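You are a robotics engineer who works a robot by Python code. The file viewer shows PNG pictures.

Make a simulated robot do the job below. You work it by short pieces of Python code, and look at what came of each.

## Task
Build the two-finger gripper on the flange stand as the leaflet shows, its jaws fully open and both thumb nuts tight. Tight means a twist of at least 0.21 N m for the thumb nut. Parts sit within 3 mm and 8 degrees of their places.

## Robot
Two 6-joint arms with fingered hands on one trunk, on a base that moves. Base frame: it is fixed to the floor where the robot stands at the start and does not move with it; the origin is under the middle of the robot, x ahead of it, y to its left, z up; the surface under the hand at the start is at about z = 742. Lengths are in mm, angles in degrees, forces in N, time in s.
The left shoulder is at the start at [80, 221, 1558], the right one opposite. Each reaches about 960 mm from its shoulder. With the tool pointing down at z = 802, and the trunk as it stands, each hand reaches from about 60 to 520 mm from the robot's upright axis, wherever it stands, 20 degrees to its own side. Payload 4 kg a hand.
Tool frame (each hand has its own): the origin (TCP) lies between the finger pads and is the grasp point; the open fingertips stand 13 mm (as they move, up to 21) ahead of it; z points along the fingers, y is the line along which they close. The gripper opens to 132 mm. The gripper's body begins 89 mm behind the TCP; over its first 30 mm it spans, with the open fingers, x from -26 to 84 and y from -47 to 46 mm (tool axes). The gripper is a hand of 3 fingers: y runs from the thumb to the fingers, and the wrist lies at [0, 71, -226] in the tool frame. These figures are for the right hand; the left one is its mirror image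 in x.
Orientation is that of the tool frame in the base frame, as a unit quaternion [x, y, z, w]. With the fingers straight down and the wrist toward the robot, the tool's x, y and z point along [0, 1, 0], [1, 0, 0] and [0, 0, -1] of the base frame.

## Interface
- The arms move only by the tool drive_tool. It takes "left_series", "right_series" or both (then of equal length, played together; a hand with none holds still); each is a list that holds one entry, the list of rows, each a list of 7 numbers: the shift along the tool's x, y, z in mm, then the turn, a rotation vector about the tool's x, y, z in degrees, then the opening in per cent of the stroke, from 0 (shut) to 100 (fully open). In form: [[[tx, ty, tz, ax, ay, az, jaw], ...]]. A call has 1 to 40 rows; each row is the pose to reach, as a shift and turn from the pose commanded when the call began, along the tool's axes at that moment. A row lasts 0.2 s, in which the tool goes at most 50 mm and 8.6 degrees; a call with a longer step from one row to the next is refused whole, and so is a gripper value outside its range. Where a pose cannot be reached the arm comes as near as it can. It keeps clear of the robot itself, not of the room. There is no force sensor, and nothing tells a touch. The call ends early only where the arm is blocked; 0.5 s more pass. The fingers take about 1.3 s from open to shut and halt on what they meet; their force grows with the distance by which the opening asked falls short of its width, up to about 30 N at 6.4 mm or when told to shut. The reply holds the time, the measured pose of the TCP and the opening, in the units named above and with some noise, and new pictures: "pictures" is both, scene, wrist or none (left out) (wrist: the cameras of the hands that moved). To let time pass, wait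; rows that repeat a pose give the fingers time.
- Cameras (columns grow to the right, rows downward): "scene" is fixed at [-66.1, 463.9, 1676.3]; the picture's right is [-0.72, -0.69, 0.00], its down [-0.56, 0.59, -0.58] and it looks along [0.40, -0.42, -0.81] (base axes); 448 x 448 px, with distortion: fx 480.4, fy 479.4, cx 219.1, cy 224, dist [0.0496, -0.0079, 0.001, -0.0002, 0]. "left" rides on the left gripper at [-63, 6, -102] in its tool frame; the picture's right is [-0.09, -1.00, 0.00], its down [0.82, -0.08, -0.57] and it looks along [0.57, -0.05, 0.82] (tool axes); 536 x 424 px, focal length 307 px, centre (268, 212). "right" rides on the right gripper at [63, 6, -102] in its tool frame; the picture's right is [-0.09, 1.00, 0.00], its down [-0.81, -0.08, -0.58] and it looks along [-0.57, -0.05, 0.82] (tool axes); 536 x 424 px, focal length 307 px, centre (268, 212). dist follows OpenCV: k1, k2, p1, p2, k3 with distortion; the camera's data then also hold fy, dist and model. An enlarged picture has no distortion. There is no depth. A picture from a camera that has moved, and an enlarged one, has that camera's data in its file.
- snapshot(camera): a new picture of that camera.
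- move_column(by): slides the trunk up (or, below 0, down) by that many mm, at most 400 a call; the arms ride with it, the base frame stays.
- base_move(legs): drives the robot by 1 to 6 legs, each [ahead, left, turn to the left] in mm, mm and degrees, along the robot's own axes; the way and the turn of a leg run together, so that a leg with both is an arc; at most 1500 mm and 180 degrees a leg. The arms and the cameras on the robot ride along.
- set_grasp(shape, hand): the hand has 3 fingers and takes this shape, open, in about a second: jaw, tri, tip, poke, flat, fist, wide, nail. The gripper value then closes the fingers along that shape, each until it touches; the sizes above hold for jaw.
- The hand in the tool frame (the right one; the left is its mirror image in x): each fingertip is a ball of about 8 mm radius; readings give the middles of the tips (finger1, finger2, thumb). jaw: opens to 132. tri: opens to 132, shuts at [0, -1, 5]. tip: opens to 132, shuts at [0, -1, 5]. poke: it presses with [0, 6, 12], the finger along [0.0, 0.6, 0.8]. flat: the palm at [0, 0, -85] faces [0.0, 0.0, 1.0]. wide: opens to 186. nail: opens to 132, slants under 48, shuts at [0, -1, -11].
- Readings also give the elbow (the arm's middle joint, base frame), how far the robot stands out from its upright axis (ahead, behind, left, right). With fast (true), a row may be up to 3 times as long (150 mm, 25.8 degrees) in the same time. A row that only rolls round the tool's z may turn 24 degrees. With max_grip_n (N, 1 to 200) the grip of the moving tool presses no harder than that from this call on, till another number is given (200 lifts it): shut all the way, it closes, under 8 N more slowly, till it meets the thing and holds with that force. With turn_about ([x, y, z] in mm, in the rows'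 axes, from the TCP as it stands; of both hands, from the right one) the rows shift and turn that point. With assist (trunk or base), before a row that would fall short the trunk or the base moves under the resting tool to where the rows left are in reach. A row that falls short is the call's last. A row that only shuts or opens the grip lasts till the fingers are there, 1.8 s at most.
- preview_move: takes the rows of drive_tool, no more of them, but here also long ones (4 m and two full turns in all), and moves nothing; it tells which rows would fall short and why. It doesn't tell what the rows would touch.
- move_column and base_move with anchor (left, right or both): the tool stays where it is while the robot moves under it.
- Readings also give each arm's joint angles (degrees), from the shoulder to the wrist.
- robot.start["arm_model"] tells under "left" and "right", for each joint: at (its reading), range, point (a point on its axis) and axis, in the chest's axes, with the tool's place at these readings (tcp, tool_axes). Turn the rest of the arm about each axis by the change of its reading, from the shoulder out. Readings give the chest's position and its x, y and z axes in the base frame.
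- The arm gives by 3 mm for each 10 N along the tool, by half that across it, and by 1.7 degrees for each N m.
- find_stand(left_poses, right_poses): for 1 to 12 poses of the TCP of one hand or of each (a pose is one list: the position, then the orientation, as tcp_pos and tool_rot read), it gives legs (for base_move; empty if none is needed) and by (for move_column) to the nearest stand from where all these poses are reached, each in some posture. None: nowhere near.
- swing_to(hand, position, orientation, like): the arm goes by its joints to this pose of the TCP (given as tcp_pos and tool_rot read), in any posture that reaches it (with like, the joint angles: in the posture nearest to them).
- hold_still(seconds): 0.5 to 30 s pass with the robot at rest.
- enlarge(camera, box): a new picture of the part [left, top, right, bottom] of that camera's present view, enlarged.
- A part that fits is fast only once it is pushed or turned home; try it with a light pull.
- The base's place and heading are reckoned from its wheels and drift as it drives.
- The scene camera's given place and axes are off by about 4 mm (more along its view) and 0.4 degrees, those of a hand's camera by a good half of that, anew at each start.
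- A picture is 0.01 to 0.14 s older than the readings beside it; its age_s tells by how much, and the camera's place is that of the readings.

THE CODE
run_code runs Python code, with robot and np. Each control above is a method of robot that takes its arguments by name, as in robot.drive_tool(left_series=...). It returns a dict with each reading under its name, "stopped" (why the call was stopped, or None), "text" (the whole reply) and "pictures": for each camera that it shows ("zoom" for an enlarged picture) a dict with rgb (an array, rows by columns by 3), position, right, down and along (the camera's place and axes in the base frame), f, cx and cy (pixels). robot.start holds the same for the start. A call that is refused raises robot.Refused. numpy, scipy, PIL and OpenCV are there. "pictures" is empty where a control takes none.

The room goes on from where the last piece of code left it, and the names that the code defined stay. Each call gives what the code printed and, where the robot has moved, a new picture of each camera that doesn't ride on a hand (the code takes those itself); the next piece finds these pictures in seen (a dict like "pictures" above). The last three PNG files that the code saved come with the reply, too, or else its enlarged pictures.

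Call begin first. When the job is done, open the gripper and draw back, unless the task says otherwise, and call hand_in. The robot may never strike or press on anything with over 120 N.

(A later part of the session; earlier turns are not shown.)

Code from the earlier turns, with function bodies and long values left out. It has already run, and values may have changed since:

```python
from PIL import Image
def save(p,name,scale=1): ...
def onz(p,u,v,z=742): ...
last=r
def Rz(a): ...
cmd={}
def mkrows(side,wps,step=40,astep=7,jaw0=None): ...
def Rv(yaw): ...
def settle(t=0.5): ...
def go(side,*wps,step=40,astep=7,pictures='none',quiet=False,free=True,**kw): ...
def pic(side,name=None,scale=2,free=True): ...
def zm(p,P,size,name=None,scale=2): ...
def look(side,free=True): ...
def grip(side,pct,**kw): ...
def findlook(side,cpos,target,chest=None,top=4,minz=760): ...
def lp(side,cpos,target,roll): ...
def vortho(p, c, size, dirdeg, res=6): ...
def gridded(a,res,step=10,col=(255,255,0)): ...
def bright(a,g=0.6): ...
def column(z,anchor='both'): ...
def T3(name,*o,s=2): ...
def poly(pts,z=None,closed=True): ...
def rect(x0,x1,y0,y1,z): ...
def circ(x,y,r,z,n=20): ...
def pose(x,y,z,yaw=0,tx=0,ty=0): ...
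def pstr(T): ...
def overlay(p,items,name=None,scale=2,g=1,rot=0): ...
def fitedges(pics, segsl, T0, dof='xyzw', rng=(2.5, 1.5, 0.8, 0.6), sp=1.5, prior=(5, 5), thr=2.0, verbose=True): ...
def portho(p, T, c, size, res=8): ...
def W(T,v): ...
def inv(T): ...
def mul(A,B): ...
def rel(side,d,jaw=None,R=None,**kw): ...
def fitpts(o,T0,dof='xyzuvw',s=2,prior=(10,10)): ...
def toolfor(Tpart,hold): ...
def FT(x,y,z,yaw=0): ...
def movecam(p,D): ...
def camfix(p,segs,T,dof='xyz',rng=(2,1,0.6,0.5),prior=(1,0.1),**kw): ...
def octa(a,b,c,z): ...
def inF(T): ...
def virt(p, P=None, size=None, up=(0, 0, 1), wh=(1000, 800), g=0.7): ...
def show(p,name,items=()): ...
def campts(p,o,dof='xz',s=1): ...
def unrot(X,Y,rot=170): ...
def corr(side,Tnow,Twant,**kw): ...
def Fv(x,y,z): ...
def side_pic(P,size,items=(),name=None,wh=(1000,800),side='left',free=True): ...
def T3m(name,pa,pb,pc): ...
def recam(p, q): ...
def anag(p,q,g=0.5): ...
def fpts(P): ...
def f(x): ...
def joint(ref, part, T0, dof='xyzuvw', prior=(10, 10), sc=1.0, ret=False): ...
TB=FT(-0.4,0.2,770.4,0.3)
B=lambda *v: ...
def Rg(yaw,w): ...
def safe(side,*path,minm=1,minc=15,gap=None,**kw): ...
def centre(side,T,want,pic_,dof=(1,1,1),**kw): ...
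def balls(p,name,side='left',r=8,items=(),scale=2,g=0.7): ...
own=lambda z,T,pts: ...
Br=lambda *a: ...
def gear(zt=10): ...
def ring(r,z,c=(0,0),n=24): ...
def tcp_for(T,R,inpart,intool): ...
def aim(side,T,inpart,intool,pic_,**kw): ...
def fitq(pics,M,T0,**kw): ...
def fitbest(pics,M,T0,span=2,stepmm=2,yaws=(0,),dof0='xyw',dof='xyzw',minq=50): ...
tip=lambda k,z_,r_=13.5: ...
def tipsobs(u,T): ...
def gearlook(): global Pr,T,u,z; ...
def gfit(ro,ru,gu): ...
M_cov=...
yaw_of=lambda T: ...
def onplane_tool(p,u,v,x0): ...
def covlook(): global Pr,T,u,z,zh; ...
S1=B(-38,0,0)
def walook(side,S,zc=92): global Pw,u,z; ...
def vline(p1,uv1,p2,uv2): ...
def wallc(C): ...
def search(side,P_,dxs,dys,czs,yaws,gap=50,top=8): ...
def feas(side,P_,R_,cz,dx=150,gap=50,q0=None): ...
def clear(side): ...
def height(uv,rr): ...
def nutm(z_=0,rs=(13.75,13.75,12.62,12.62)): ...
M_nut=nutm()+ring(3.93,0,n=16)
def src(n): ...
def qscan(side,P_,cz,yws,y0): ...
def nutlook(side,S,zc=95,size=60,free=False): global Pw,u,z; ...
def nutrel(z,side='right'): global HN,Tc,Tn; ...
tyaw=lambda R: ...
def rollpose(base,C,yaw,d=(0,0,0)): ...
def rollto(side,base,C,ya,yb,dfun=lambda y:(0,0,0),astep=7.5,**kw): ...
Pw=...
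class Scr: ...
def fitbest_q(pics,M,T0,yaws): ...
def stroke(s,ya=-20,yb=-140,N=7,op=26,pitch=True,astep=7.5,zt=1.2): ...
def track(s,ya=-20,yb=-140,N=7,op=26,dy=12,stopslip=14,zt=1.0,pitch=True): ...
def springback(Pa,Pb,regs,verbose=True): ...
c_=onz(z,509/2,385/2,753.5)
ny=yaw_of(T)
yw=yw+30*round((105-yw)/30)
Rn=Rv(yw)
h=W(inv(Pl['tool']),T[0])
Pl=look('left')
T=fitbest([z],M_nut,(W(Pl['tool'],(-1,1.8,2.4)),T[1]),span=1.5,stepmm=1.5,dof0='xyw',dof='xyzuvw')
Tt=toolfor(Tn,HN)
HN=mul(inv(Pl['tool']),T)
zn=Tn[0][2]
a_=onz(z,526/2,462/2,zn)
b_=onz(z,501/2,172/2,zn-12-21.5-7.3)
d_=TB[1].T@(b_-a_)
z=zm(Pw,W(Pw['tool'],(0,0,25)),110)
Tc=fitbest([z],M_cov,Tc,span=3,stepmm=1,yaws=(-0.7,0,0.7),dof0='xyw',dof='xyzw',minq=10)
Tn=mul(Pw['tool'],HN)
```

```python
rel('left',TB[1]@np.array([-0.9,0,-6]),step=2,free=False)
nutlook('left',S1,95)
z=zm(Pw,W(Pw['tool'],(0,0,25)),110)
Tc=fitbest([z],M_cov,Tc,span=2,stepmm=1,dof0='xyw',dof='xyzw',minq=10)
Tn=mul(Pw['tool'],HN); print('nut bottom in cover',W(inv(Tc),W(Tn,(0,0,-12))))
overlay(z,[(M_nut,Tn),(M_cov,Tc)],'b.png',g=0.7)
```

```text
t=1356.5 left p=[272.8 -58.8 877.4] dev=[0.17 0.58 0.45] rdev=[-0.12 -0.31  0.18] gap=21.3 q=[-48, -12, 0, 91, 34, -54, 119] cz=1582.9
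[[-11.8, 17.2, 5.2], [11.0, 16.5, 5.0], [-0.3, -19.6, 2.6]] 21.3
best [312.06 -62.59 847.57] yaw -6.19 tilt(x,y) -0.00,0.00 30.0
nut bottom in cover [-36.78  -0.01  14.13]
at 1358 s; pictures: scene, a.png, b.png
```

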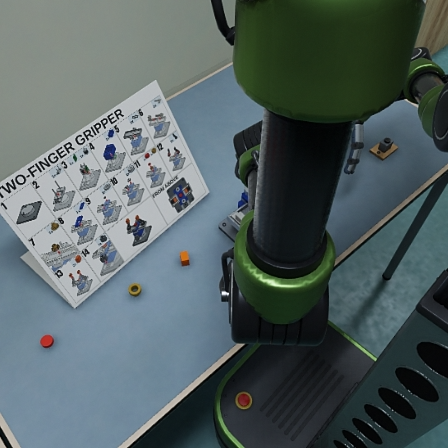

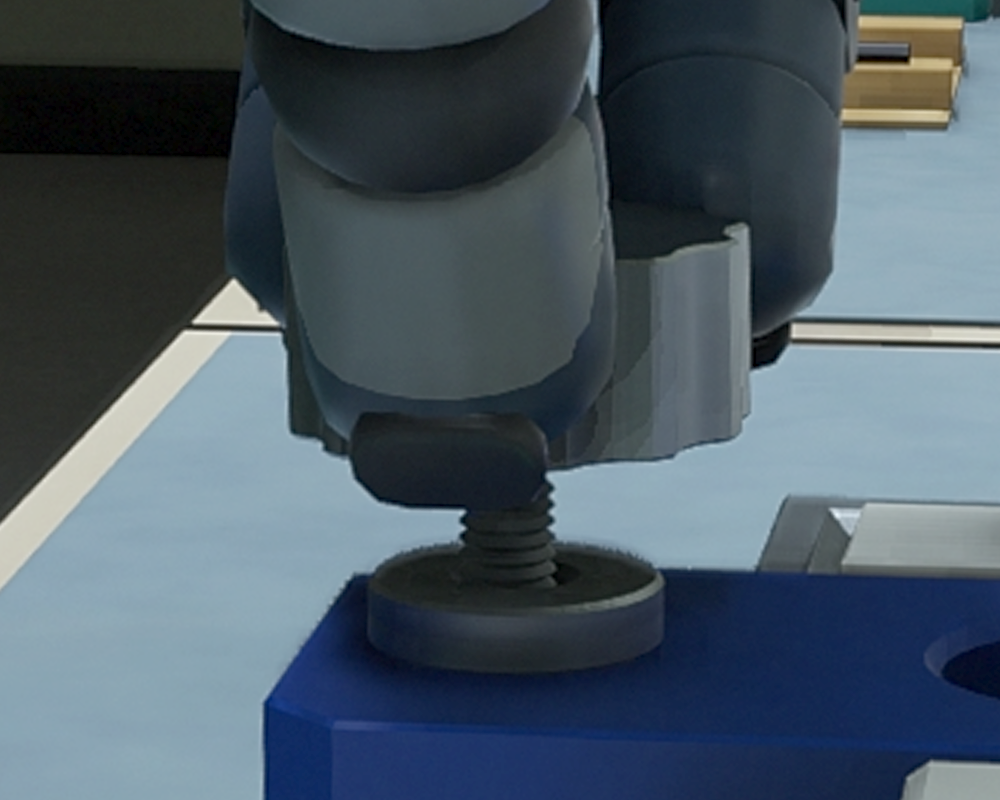

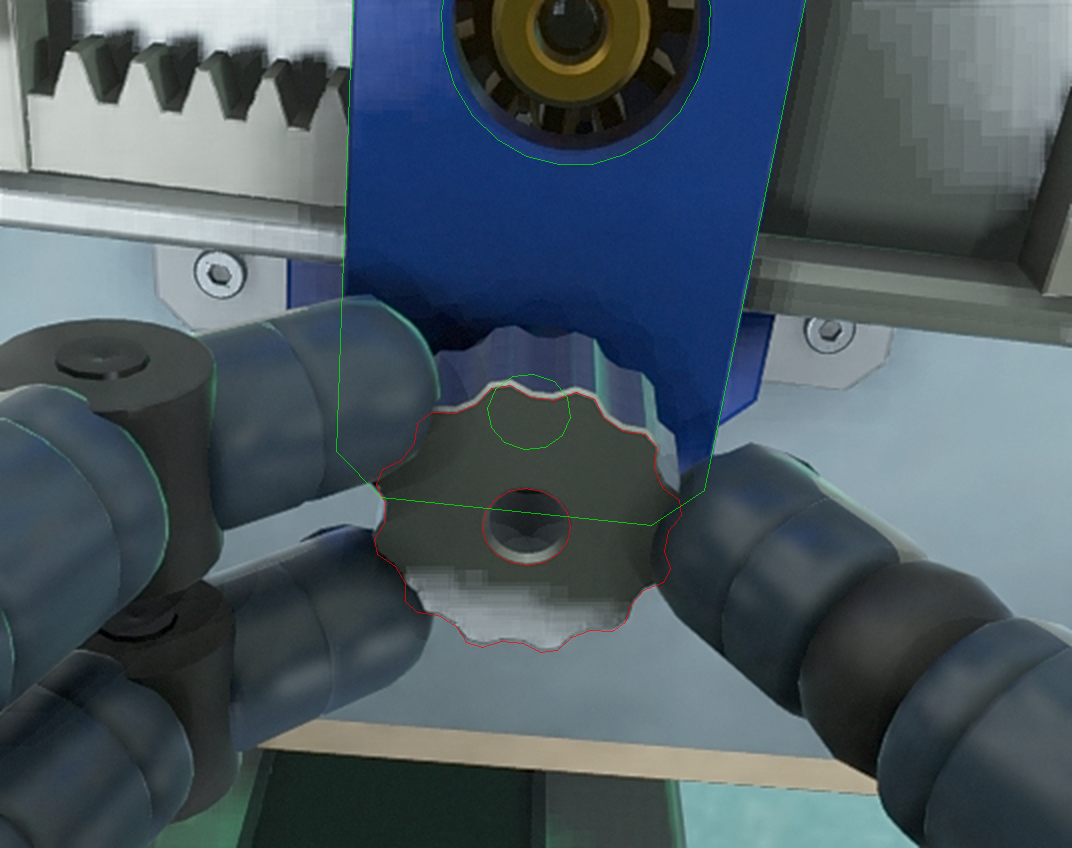

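```python
rel('left',TB[1]@np.array([-0.7,0,-0.8]),free=False,quiet=True)
u=side_pic(S1+[0,0,95],60,[],'c.png',side='right')
rel('left',(0,0,-3.0),step=0.7,free=False)
nutlook('left',S1,95)
Tn=fitbest([z],M_nut,mul(Pw['tool'],HN),span=0,dof0='xyw',dof='xyw'); print(mul(inv(Pw['tool']),Tn)[0])
```

```text
t=1360.1 left p=[271.6 -59.6 875.3] dev=[-0.33 -0.27  2.15] rdev=[-0.23 -0.19  0.29] gap=21.3 q=[-48, -12, 0, 90, 34, -54, 118] cz=1582.9
[[-11.8, 17.2, 5.2], [11.0, 16.5, 5.0], [0.3, -18.9, 3.6]] 21.3
best [274.31 -59.14 871.16] yaw -20.58 tilt(x,y) -0.19,-0.14 78.0
[-1.18  0.95  2.58]
at 1361 s; pictures: scene, c.png, b.png, a.png
```

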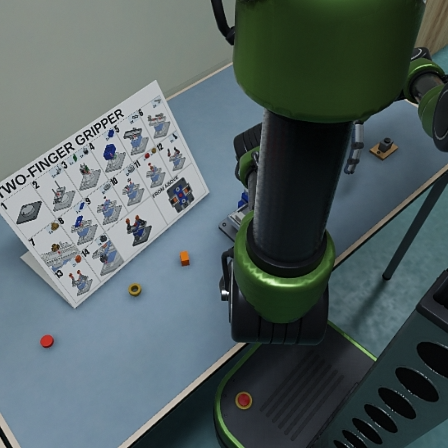

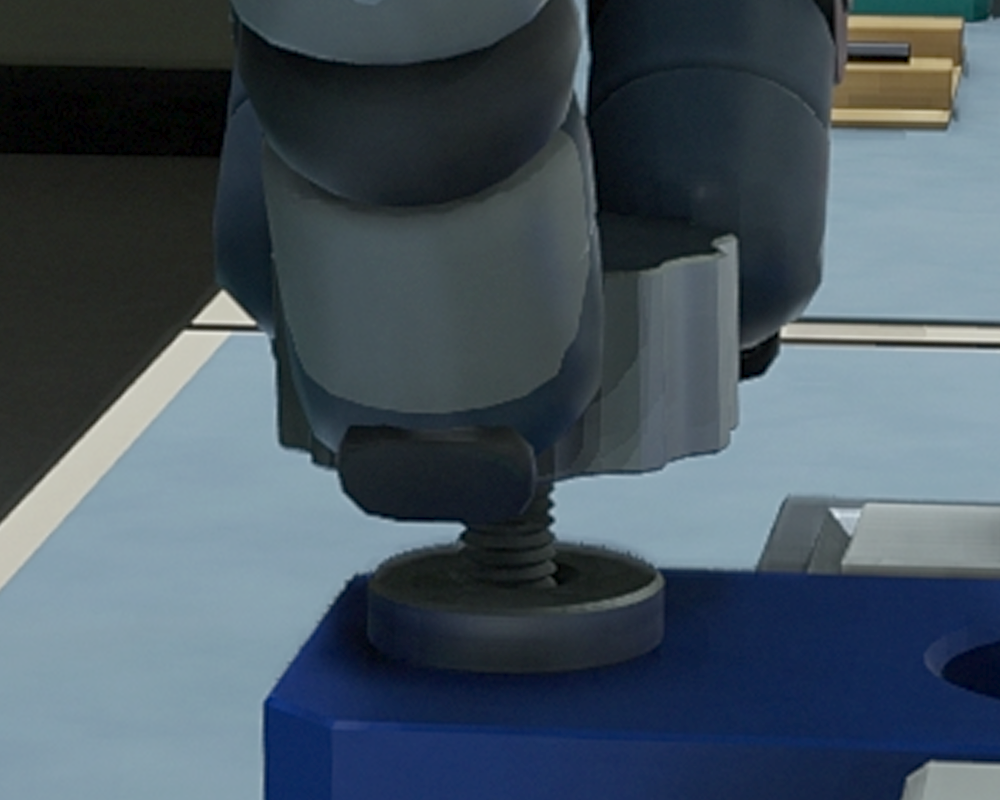

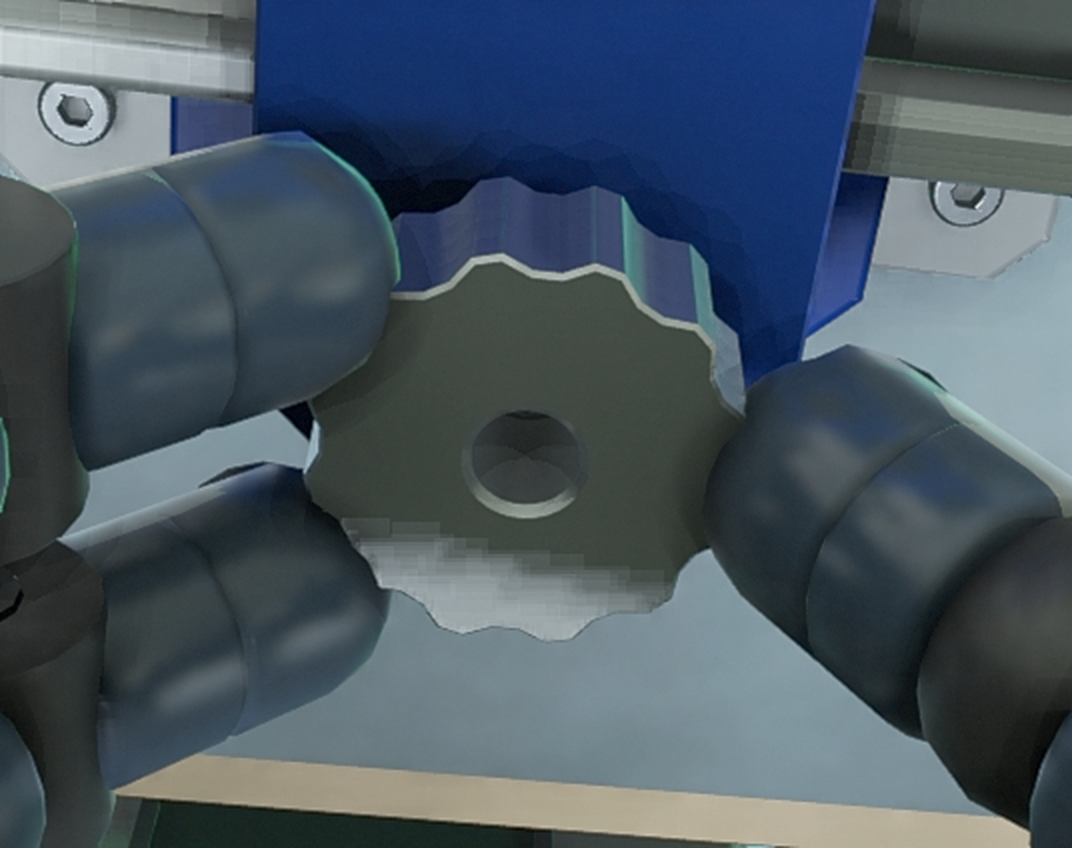

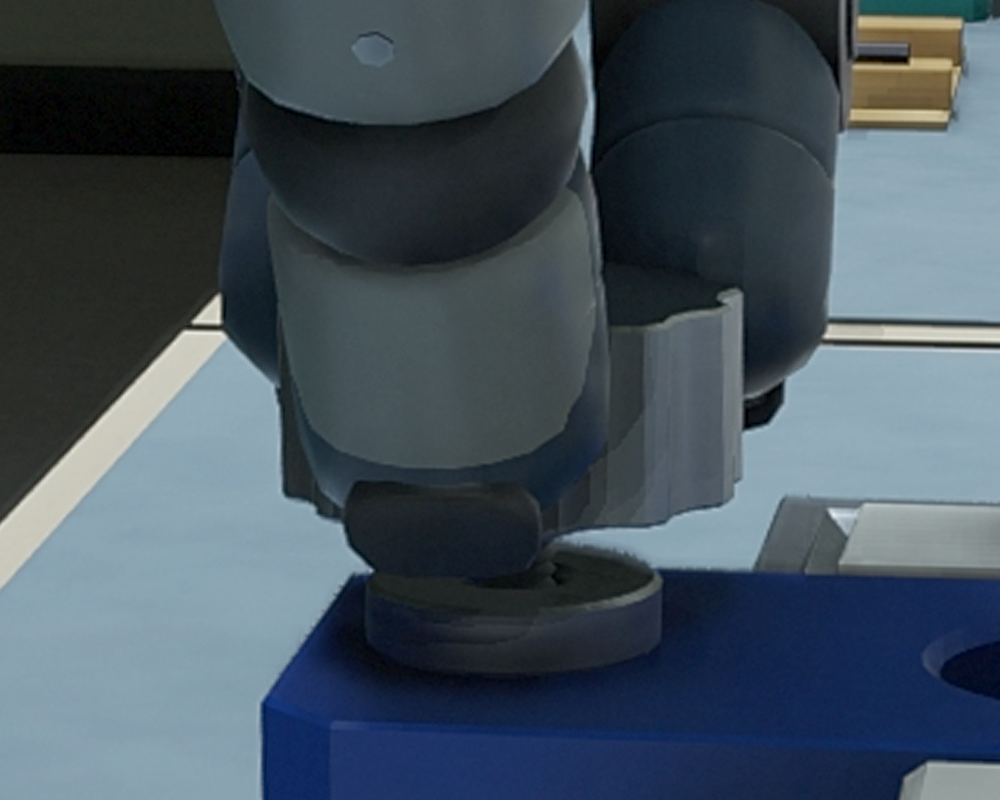

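```python
rel('left',TB[1]@np.array([0,0,-2.8]),step=0.7,free=False)
nutlook('left',S1,95)
Tn=fitbest([z],M_nut,mul(Pw['tool'],HN),span=0,dof0='xyw',dof='xyzw'); print(mul(inv(Pw['tool']),Tn)[0])
```

```text
t=1362.3 left p=[270.9 -59.9 872. ] dev=[-1.03 -0.57  1.65] rdev=[-0.23 -0.19  0.41] gap=21.1 q=[-48, -12, 0, 90, 34, -53, 118] cz=1583.0
[[-11.8, 17.2, 5.2], [11.6, 16.5, 5.4], [-0.1, -18.7, 4.3]] 21.1
best [273.86 -58.76 868.16] yaw -20.72 tilt(x,y) -0.10,-0.26 76.0
[-1.19  1.06  2.46]
at 1363 s; pictures: scene, b.png, a.png
```

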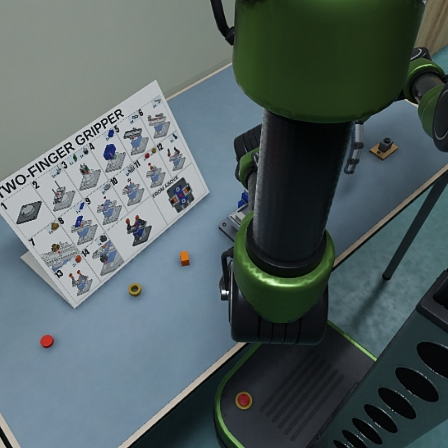

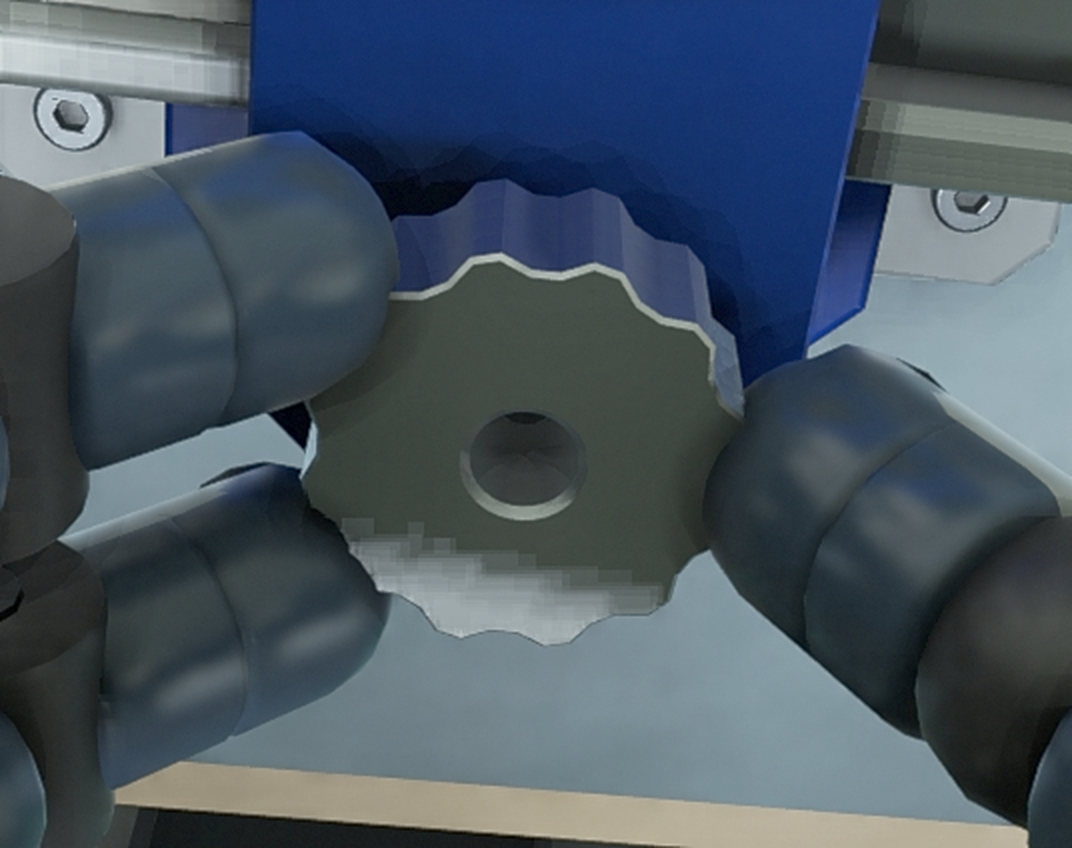

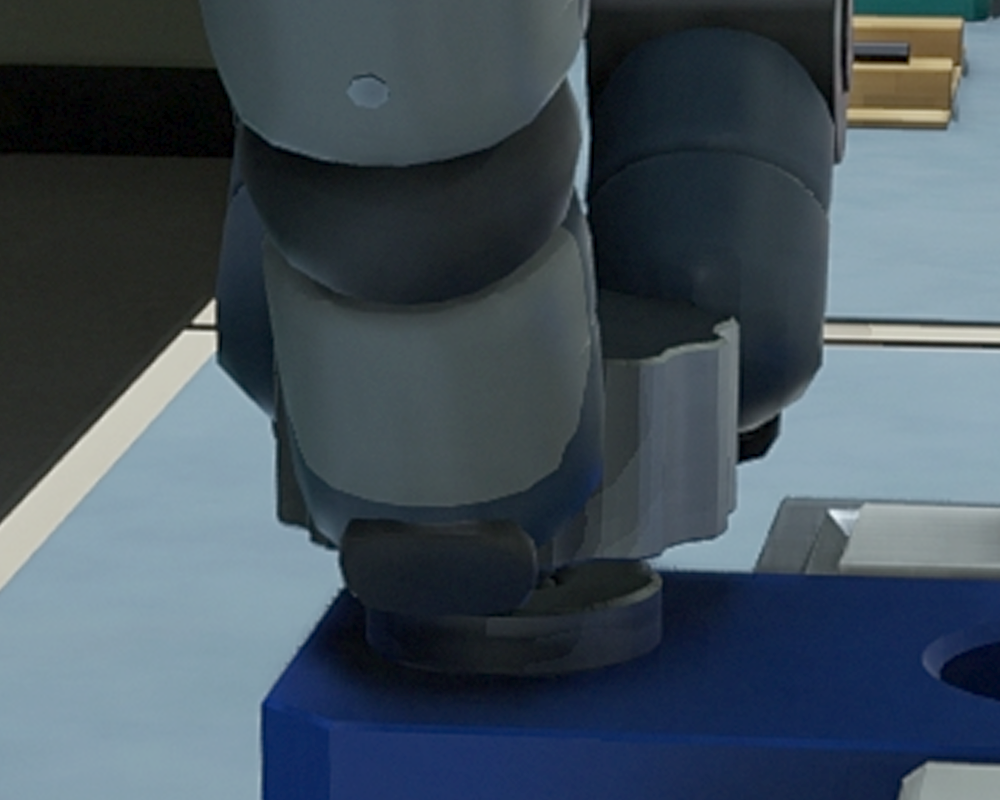

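```python
base0=(cmd['left'][0].copy(),cmd['left'][1].copy()); C0=W(base0,(-1.15,1.05,2.4)); y00=tyaw(base0[1]); print(C0,y00)
print(robot.preview_move(left_series=[mkrows('left',[rollpose(base0,C0,y) for y in (55,25,-5)],40,7)[0]])['text'])
rollto('left',base0,C0,y00,25,astep=5,dfun=lambda y:(0,0,-0.1*(y00-y)/60))
grip('left',26)
HL=np.array([-1.1,1.6,1.8]); YL=[-5,25,55,85,112]
SL=Scr('left',C0+[0,0,0.3],YL,HL); SL.yaw=25
go('left',SL.pose(25),free=False,quiet=True)
print(SL.see('b.png'))
u=side_pic(S1+[0,0,92],60,[],'a.png',side='right')
for y in (112,115,118): print(y,robot.preview_move(left_series=[mkrows('left',[SL.pose(yy) for yy in (55,85,y)],40,7)[0]])['text'].split('\n')[0])
```

```text
[273.21 -58.35 867.98] 84.78260144577156
every row is in reach
left fingertips at the last pose, as now bent (base frame): [[288.0, -71.0, 867.0], [289.0, -47.0, 866.0], [253.0, -56.0, 867.0]]
t=1366.1 left p=[271.2 -59.5 871.9] dev=[-0.52 -1.76  1.65] rdev=[-0.53 -0.11  0.07] gap=21.1 q=[-45, -2, 0, 80, 37, -92, 66] cz=1583.0
 grip 26 gap 34.1 [[-12.7, 24.9, 4.8], [12.1, 25.8, 5.1], [0.2, -26.5, 3.8]] 
[-1.56  1.13  0.61]
112 every row is in reach
115 every row is in reach
118 every row is in reach
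at 1369 s; pictures: scene, b.png, a.png
```

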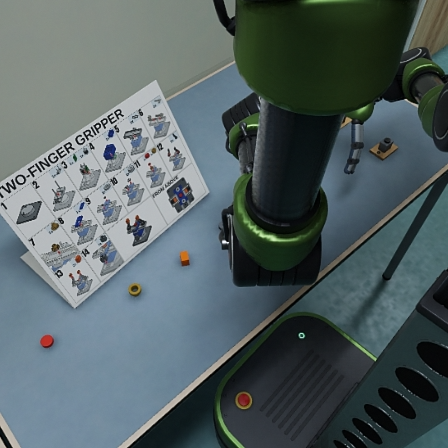

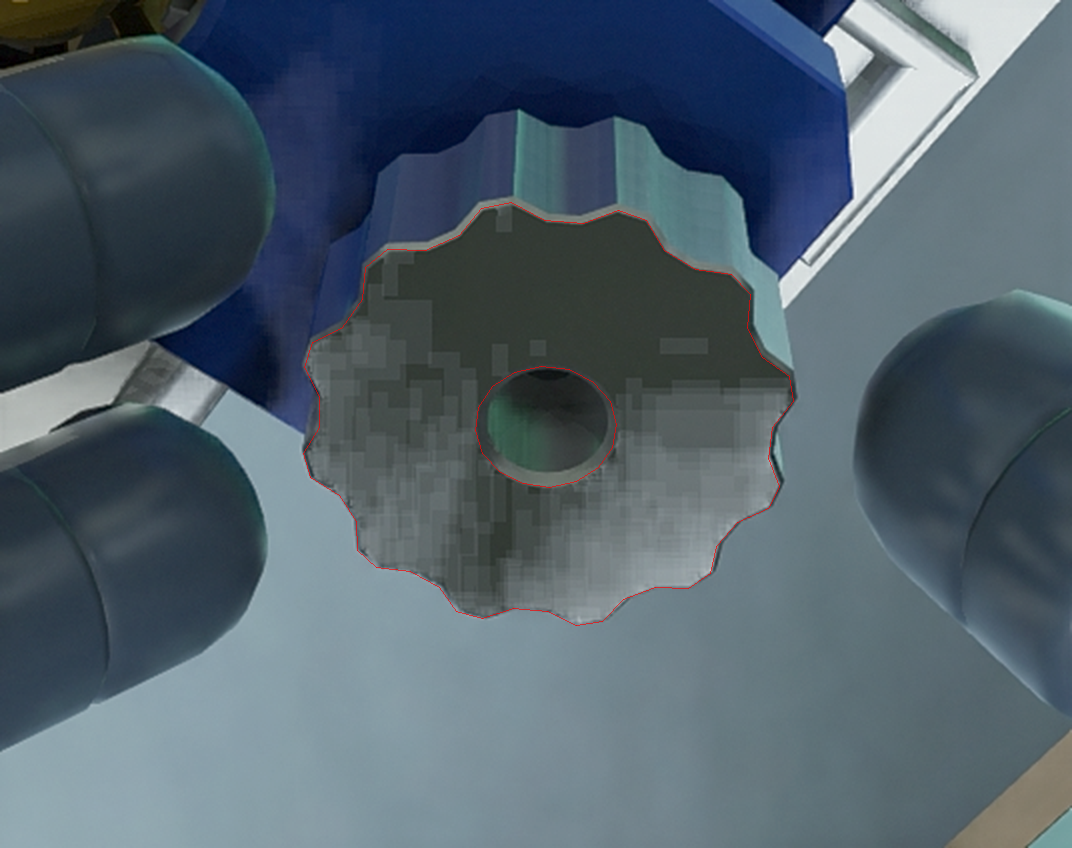

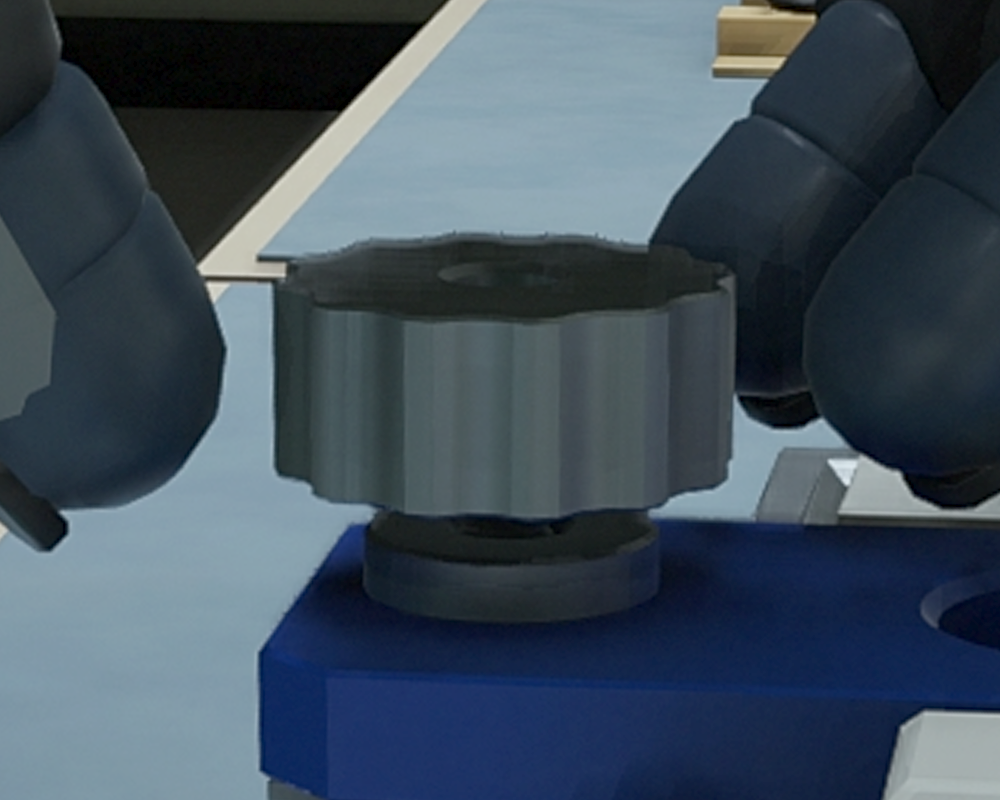

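```python
YL=[-5,25,55,80,105]; SL.ys=YL
SL.roll(113,105)
E=[]
for y in YL[::-1]:
    if y!=SL.yaw: SL.roll(y)
    h=SL.see(); e=Rv(y)@(h-HL); E.append(e); print(y,h,e,round(SL.ph,1))
E=np.array(E[::-1]); assert np.abs(E).max()<3.5
SL.cor+=E*[0.9,0.9,0]
for i in range(3): stroke(SL,105,-5,zt=1.0)
u=side_pic(S1+[0,0,92],60,[],'a.png',side='right')
```

```text
105 [-1.81  1.21  0.47] [ 0.78 -0.19  1.33] -10.9
80 [-0.84  2.14  1.1 ] [-0.17  0.58  0.7 ] -5.8
55 [-1.45  2.07  0.71] [0.56 0.18 1.09] -1.1
25 [-1.15  2.3   0.53] [0.66 0.25 1.27] -1.0
-5 [-1.18  2.99  0.94] [ 1.38 -0.2   0.86] -0.6
stroke: start [-1.08  1.47 -0.21] ph -11.1 gaps 21.2 20.4 end [-1.38  0.38  1.44] ph -11.3 t 1391.4
stroke: start [-1.46  2.38  1.05] ph 8.4 gaps 19.2 19.2 end [-1.91  0.29  2.1 ] ph 4.3 t 1403.8
stroke: start [-0.87  0.23  1.03] ph -6.2 gaps 19.3 19.7 end [-0.8   0.6   2.24] ph -7.7 t 1415.6
at 1416 s; pictures: scene, a.png
```

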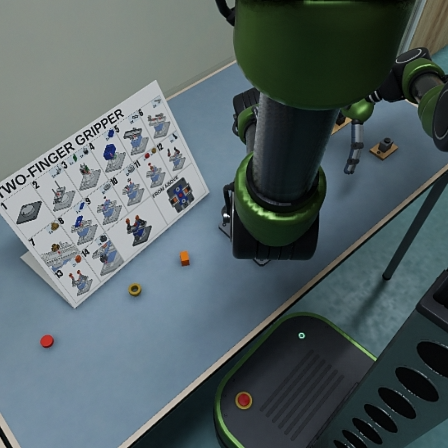

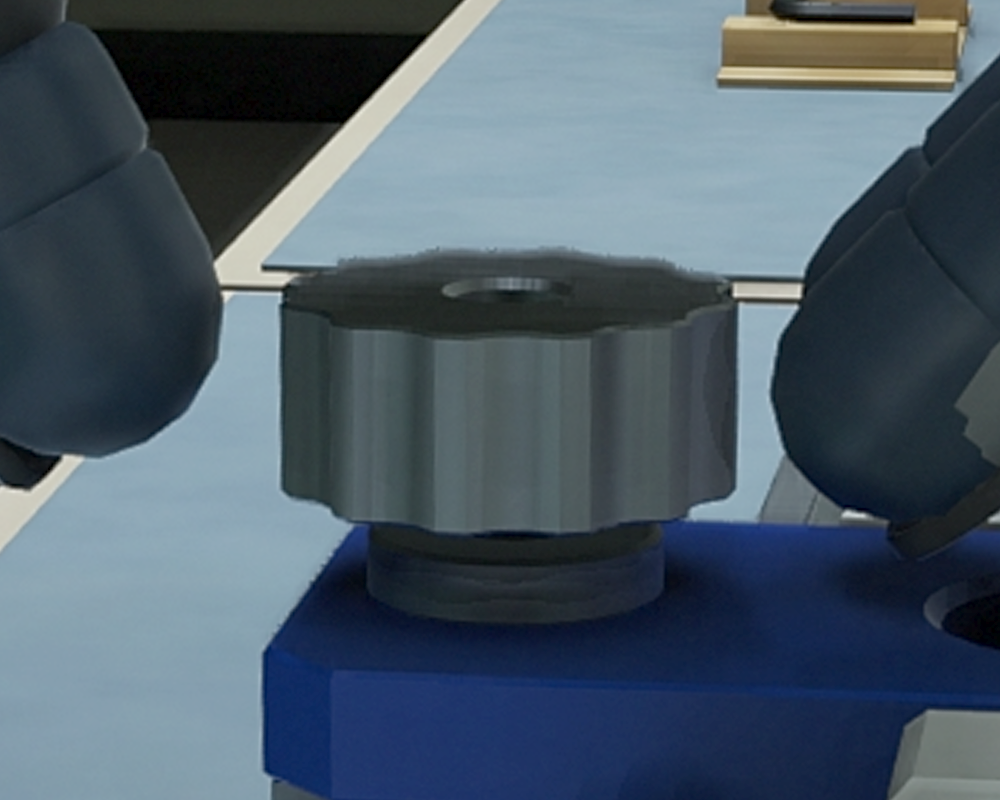

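```python
SL.cor[0]+=Rv(-5)@np.array([0,-0.9,0]); SL.cor[1]+=Rv(25)@np.array([0,-0.4,0])
for i in range(7): stroke(SL,105,-5,zt=1.0)
u=side_pic(S1+[0,0,92],60,[],'a.png',side='right')
```

```text
stroke: start [-0.04  2.06  1.19] ph 12.5 gaps 18.7 19.2 end [-2.53  2.31  1.93] ph 5.4 t 1427.6
stroke: start [-1.5   1.94  0.65] ph -4.3 gaps 18.1 18.2 end [-1.54  1.66  2.13] ph -5.6 t 1439.1
stroke: start [-1.81  1.81  0.73] ph 14.1 gaps 19.4 18.7 end [-1.84  0.81  2.36] ph 12.6 t 1450.7
stroke: start [-1.98  1.34  1.21] ph 2.7 gaps 19.0 19.8 end [-1.94  0.38  1.43] ph -0.2 t 1462.2
stroke: start [0.39 0.82 0.65] ph -10.1 gaps 21.5 20.6 end [-1.03  1.38  2.22] ph -10.5 t 1473.9
stroke: start [-2.67  2.4   0.67] ph 9.6 gaps 19.0 19.0 end [-1.71  1.21  3.11] ph 3.1 t 1485.6
stroke: start [-0.96  1.48  0.92] ph -7.1 gaps 19.2 19.9 end [-2.09  0.65  2.13] ph -6.9 t 1496.5
at 1497 s; pictures: scene, a.png
```

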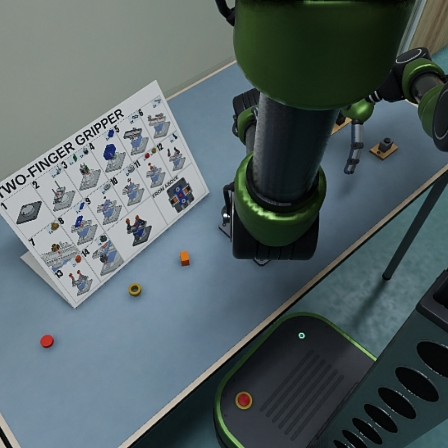

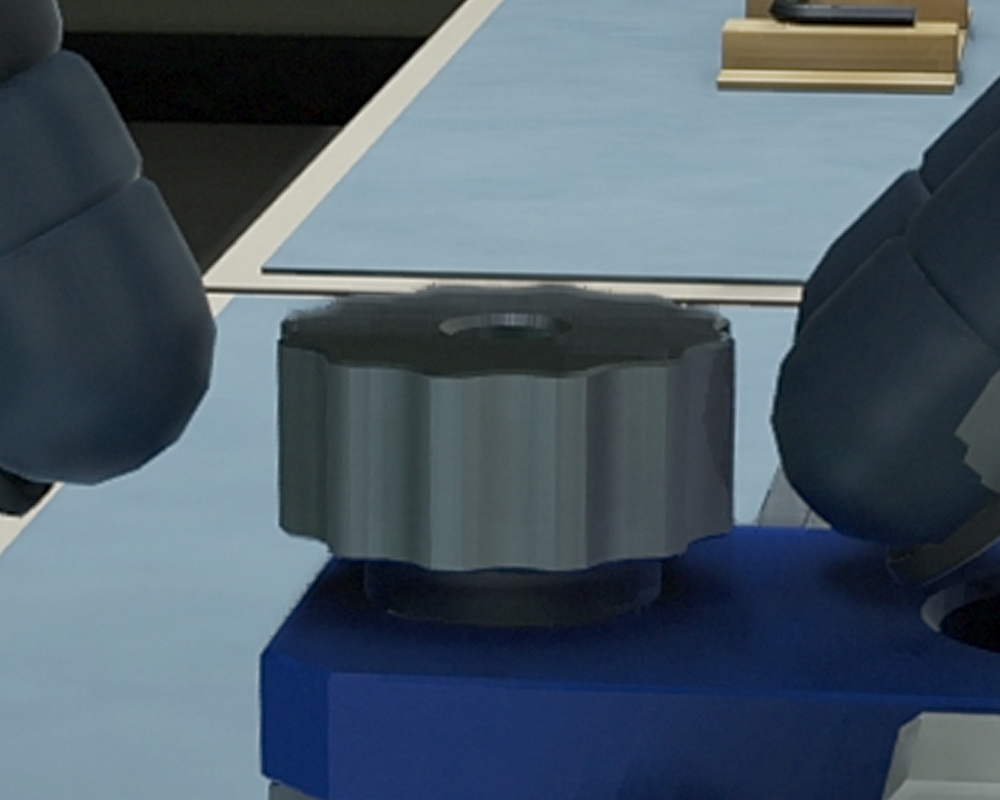

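```python
def track(s,ya,yb,N=7,dy=12,stopslip=14,zt=1.0,pitch=True,over=8,regs=None):
    s.roll(ya+over,ya)
    h=s.see(); e=Rv(ya)@(h-[s.hold[0],s.hold[1],zt])
    if np.linalg.norm(e)>3.5: raise RuntimeError('off %s'%e)
    if np.linalg.norm(e)>0.4: s.C+=e*0.8; go(s.side,s.pose(ya),free=False,quiet=True)
    h=s.see(); T=s.T; n0=yaw_of(T); print('start',h,'ph %.1f'%s.ph,'nut yaw %.1f'%n0); acc=0; s.n0=n0
    grip(s.side,0,max_grip_n=N)
    y=ya; stalled=False
    while y>yb:
        y1=max(y-dy,yb); st=y-y1; y=y1; s.roll(y,dz=-st/360 if pitch else 0,astep=4)
        P=look(s.side,False); zz=zm(P,W(P['tool'],s.hold),60)
        best=None
        for d_ in (0,-st/2,-st):
            Tq,q_=fitq([zz],M_nut,(W(P['tool'],h),Rz(d_)@T[1]),dof='xyw',rng=(1.5,1.0,0.8))
            Tq,q_=fitq([zz],M_nut,Tq,dof='xyzw',rng=(0.8,0.6))
            if best is None or q_>best[1]: best=(Tq,q_)
        d_=(yaw_of(best[0])-yaw_of(T)+st/2+15)%30-15-st/2; acc+=d_; T=best[0]; h=W(inv(P['tool']),T[0])
        print(' y',y,'turned %.1f'%acc,'slip %.1f'%((ya-y)+acc),'q',best[1],'h',h,'gap',last[s.side+'_finger_gap'])
        if (ya-y)+acc>stopslip: stalled=True; break
    s.T=T; s.z=zz; s.P=P; overlay(zz,[(M_nut,T)],'b.png',g=0.7); return stalled
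for i in range(3):
    st_=track(SL,105,-5,dy=14,stopslip=13,zt=1.2)
    if st_: break
    grip('left',25)
u=side_pic(S1+[0,0,92],60,[],'a.png',side='right')
```

```text
start [-1.55  1.77  1.26] ph 12.7 nut yaw 17.5
 grip 0 gap 20.8 [[-11.9, 17.3, 4.8], [12.1, 17.6, 5.6], [1.3, -18.4, 3.6]] 
 y 91 turned -12.6 slip 1.4 q 68.0 h [-0.97  2.18  1.4 ] gap 21.2
 y 77 turned -25.8 slip 2.2 q 71.0 h [0.16 2.08 2.94] gap 21.2
 y 63 turned -39.4 slip 2.6 q 85.0 h [0.07 2.11 3.28] gap 21.2
 y 49 turned -53.3 slip 2.7 q 73.0 h [0.21 2.08 3.23] gap 21.6
 y 35 turned -67.0 slip 3.0 q 68.0 h [0.16 1.45 2.81] gap 22.1
 y 21 turned -80.3 slip 3.7 q 68.0 h [0.02 1.51 3.48] gap 20.0
 y 7 turned -92.8 slip 5.2 q 75.0 h [-0.74  1.49  3.09] gap 20.2
 y -5 turned -103.2 slip 6.8 q 73.0 h [-1.25  1.29  3.46] gap 19.0
 grip 25 gap 31.8 [[-11.9, 23.7, 4.9], [11.7, 26.0, 5.3], [-0.2, -25.7, 4.9]] 
start [-0.8   0.99  1.61] ph -4.1 nut yaw 4.5
 grip 0 gap 18.7 [[-12.6, 17.2, 4.2], [11.9, 17.5, 4.7], [-0.4, -19.8, 4.7]] 
 y 91 turned -12.2 slip 1.8 q 65.0 h [-0.63  1.62  1.98] gap 18.7
 y 77 turned -25.7 slip 2.3 q 62.0 h [-0.24  1.63  2.38] gap 18.7
 y 63 turned -40.6 slip 1.4 q 76.0 h [0.39 1.16 3.71] gap 18.1
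 y 49 turned -54.5 slip 1.5 q 73.0 h [0.41 1.19 3.78] gap 18.0
 y 35 turned -68.5 slip 1.5 q 68.0 h [0.46 0.96 3.95] gap 18.0
 y 21 turned -82.1 slip 1.9 q 67.0 h [0.69 0.93 4.43] gap 18.0
 y 7 turned -95.9 slip 2.1 q 75.0 h [0.18 1.4  3.75] gap 18.0
 y -5 turned -107.4 slip 2.6 q 71.0 h [0.03 1.58 3.61] gap 18.0
 grip 25 gap 33.0 [[-10.9, 25.2, 5.9], [11.5, 23.8, 5.9], [0.5, -25.9, 4.3]] 
start [-1.44  1.34  1.2 ] ph 13.4 nut yaw 16.7
 grip 0 gap 20.6 [[-12.5, 17.3, 4.7], [11.7, 18.4, 5.4], [0.3, -19.7, 3.7]] 
 y 91 turned -7.1 slip 6.9 q 70.0 h [-0.5   1.12  3.34] gap 20.8
 y 77 turned -10.3 slip 17.7 q 64.0 h [0.11 0.93 3.81] gap 20.5
at 1551 s; pictures: scene, b.png, a.png
```

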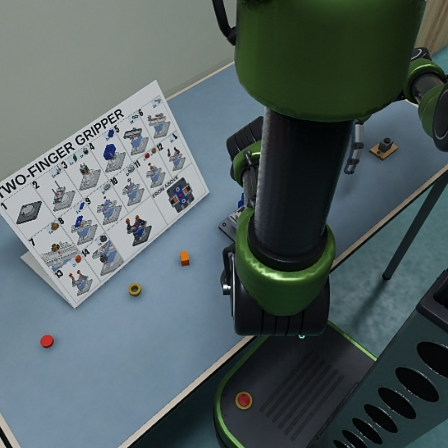

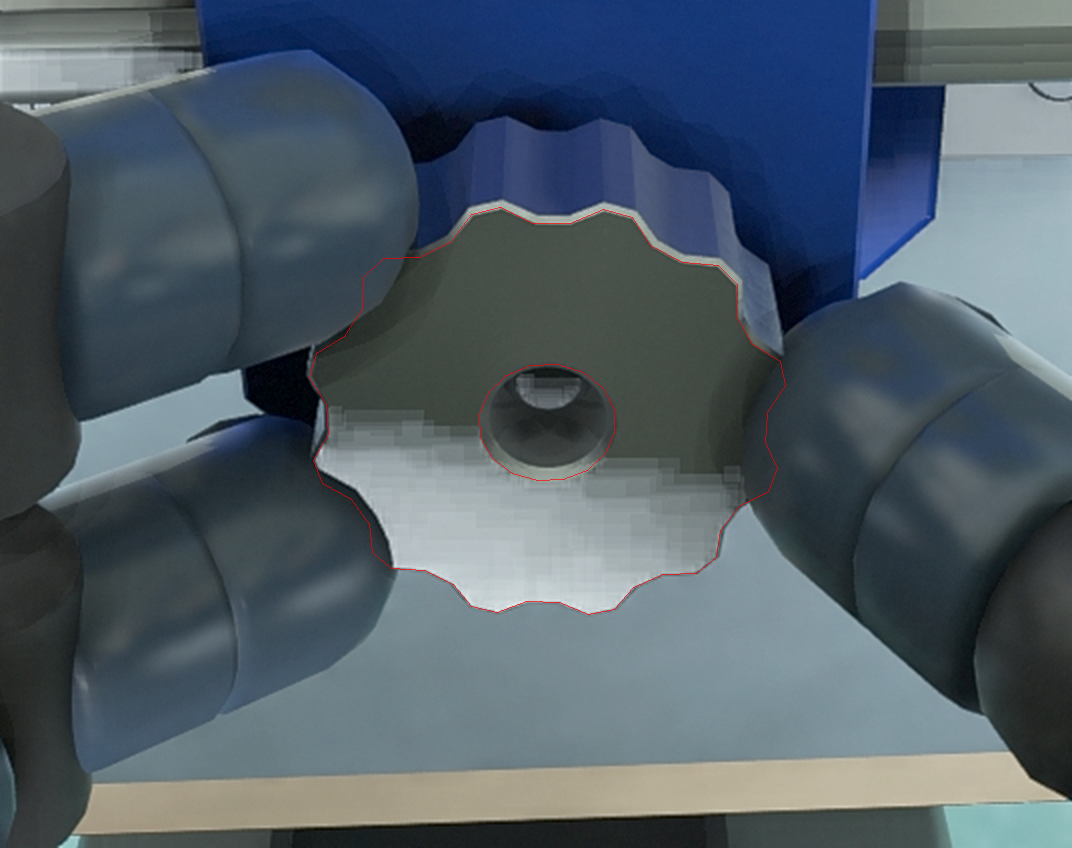

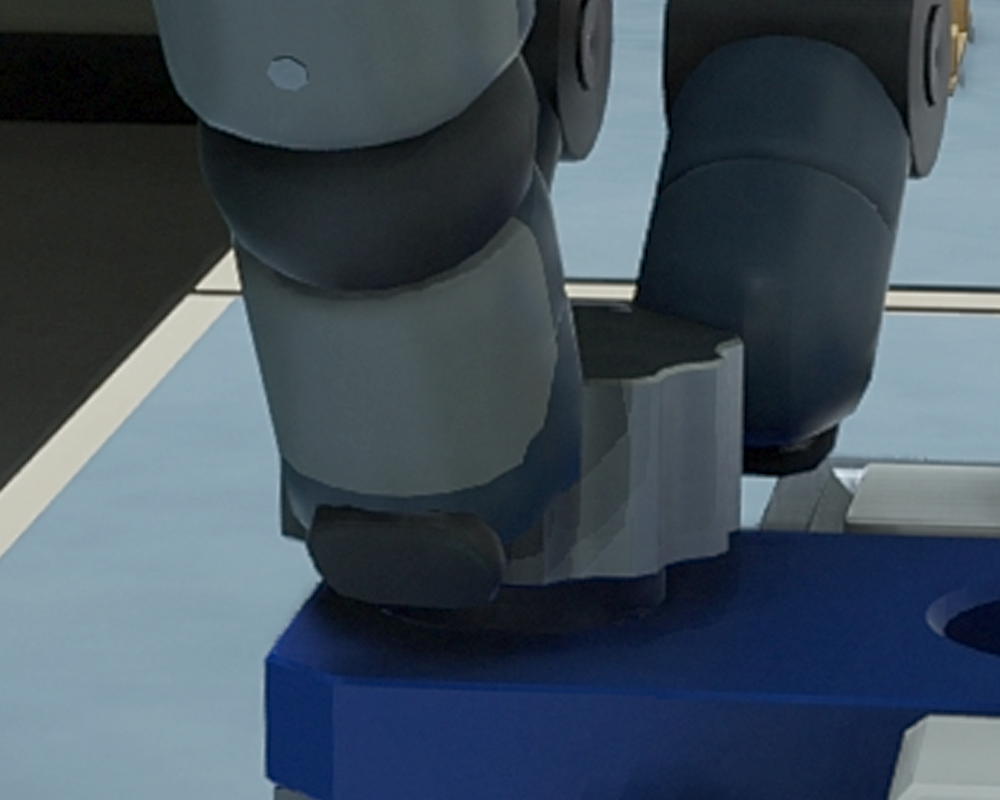

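```python
P1=look('left',False)
grip('left',25)
P2=look('left',False); h=SL.see(); print(h,SL.ph,yaw_of(SL.T))
save(P1,'b.png',2); save(P2,'c.png',2)
```

```text
grip 25 gap 33.1 [[-12.5, 25.0, 5.1], [11.3, 23.5, 4.8], [0.7, -24.5, 3.5]] 
[-0.22  0.06  2.12] -4.800441620599358 7.110230775061347
at 1555 s; pictures: scene, b.png, c.png
```

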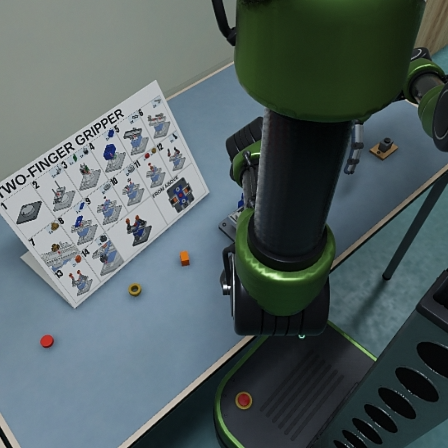

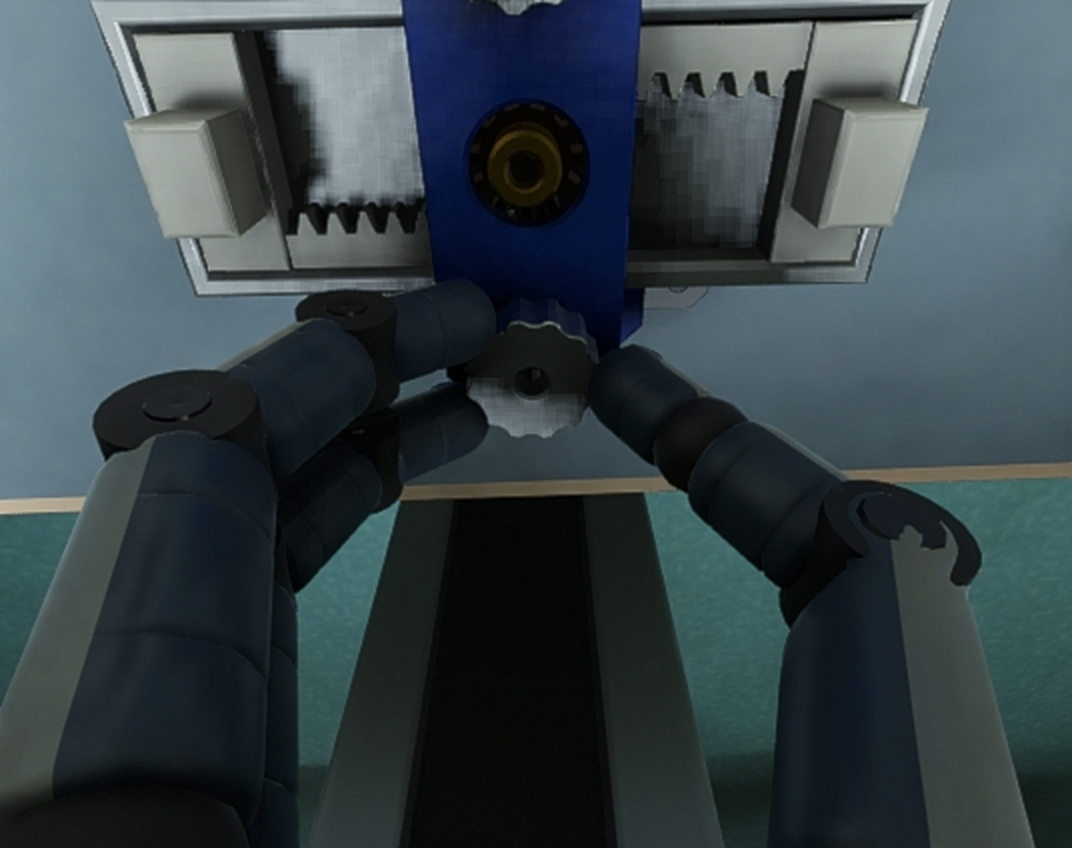

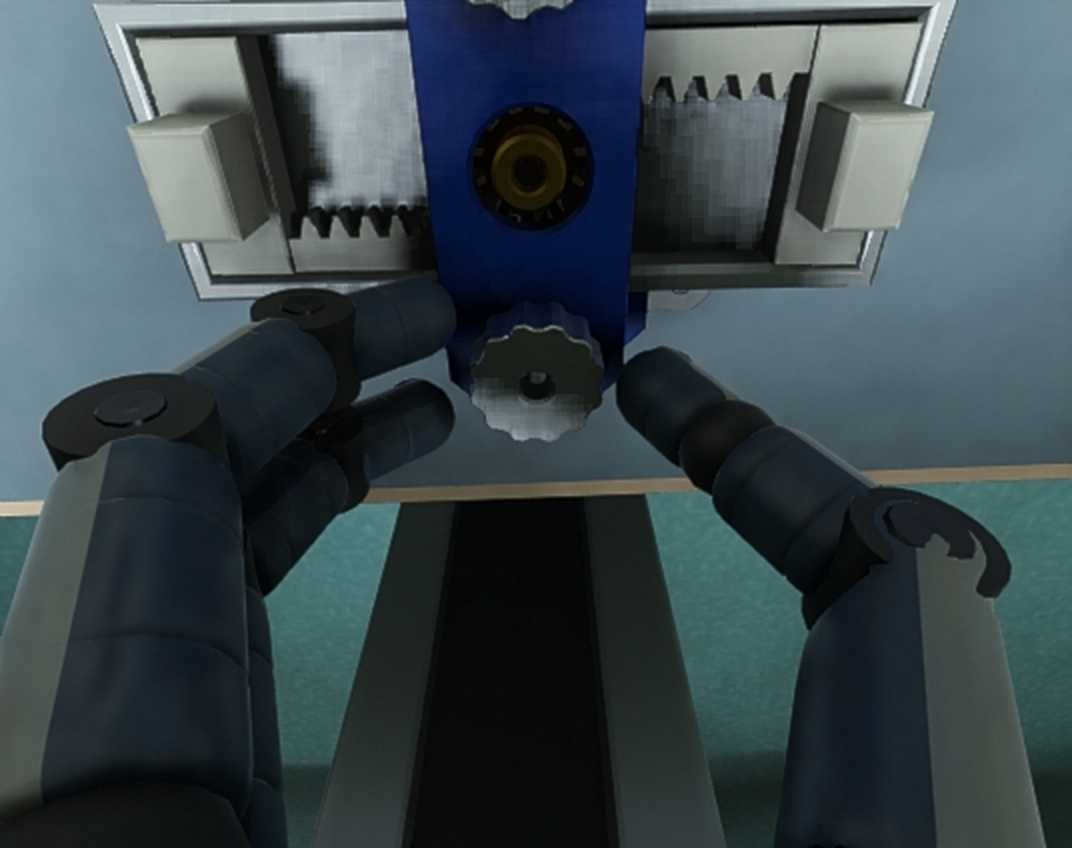

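```python
regsL=[((0,490,30,525),(2,741.5)),((405,472,675,512),(2,741.5)),((900,455,1072,485),(2,741.5)),((320,520,735,845),(0,30)),((90,5,400,270),(2,842)),((660,5,960,285),(2,842))]
x=springback(P1,P2,regsL)
def tighten(s,ya,yb,N,regs,zt=0.4,op=25,astep=3,over=6):
    s.roll(ya+over,ya)
    for k in range(2):
        h=s.see(); e=Rv(ya)@(h-[s.hold[0],s.hold[1],zt])
        if np.linalg.norm(e)>3.5: raise RuntimeError('off %s'%e)
        if np.linalg.norm(e)<0.45: break
        s.C+=e*0.9; go(s.side,s.pose(ya),free=False,quiet=True)
    h=s.see(); n0=yaw_of(s.T); print('start',h,'ph %.1f nut yaw %.1f'%(s.ph,n0))
    grip(s.side,0,max_grip_n=N)
    n=int(np.ceil(abs(yb-ya)/astep)); s.yaw=yb
    r=go(s.side,*[s.pose(y) for y in np.linspace(ya,yb,n+1)[1:]],astep=8.5,free=False,pictures='wrist')
    Pa={'rgb':r['pictures'][s.side]['rgb']}
    Pb=pic(s.side,free=False)
    grip(s.side,op)
    Pc=look(s.side,False); h=s.see(); n1=yaw_of(s.T)
    for P_ in (Pa,Pb): springback(Pc,P_,regs)
    print('end',h,'nut yaw %.1f, turned %.1f (mod 30)'%(n1,(n0-n1+3)%30-3))
    Image.fromarray(Pa['rgb']).resize((1072,848),Image.LANCZOS).save('b.png')
    return Pa,Pb,Pc
o_=tighten(SL,105,77,14,regsL)
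u=side_pic(S1+[0,0,92],60,[],'a.png',side='right')
```

```text
n 40669 tool shift [-0.38  0.85  0.78] tool turn [0.06 0.   0.07] sd [0.01 0.02 0.02 0.02 0.01 0.01] rms 2.57 -> torque 0.04 Nm
start [-0.49  1.57  1.24] ph -5.8 nut yaw 6.0
 grip 0 gap 20.2 [[-11.6, 17.5, 5.0], [11.7, 17.0, 5.6], [-0.4, -17.3, 3.6]] 
t=1562.5 left p=[272.3 -60.4 868.3] dev=[ 0.54 -1.34  2.47] rdev=[-0.25 -0.2   0.37] gap=20.0 q=[-46, -10, 0, 88, 39, -59, 108] cz=1581.8
 grip 25 gap 32.8 [[-12.4, 24.3, 5.9], [12.4, 24.2, 5.2], [0.1, -25.7, 4.9]] 
n 40538 tool shift [-1.45 -0.47 -0.15] tool turn [ 0.02 -0.08 -1.06] sd [0.01 0.02 0.02 0.02 0.01 0.01] rms 2.42 -> torque -0.62 Nm
n 40538 tool shift [-1.45 -0.47 -0.15] tool turn [ 0.03 -0.08 -1.06] sd [0.01 0.02 0.02 0.02 0.01 0.01] rms 2.43 -> torque -0.62 Nm
end [-1.62  1.22  1.38] nut yaw 10.7, turned 25.3 (mod 30)
at 1565 s; pictures: scene, b.png, a.png
```

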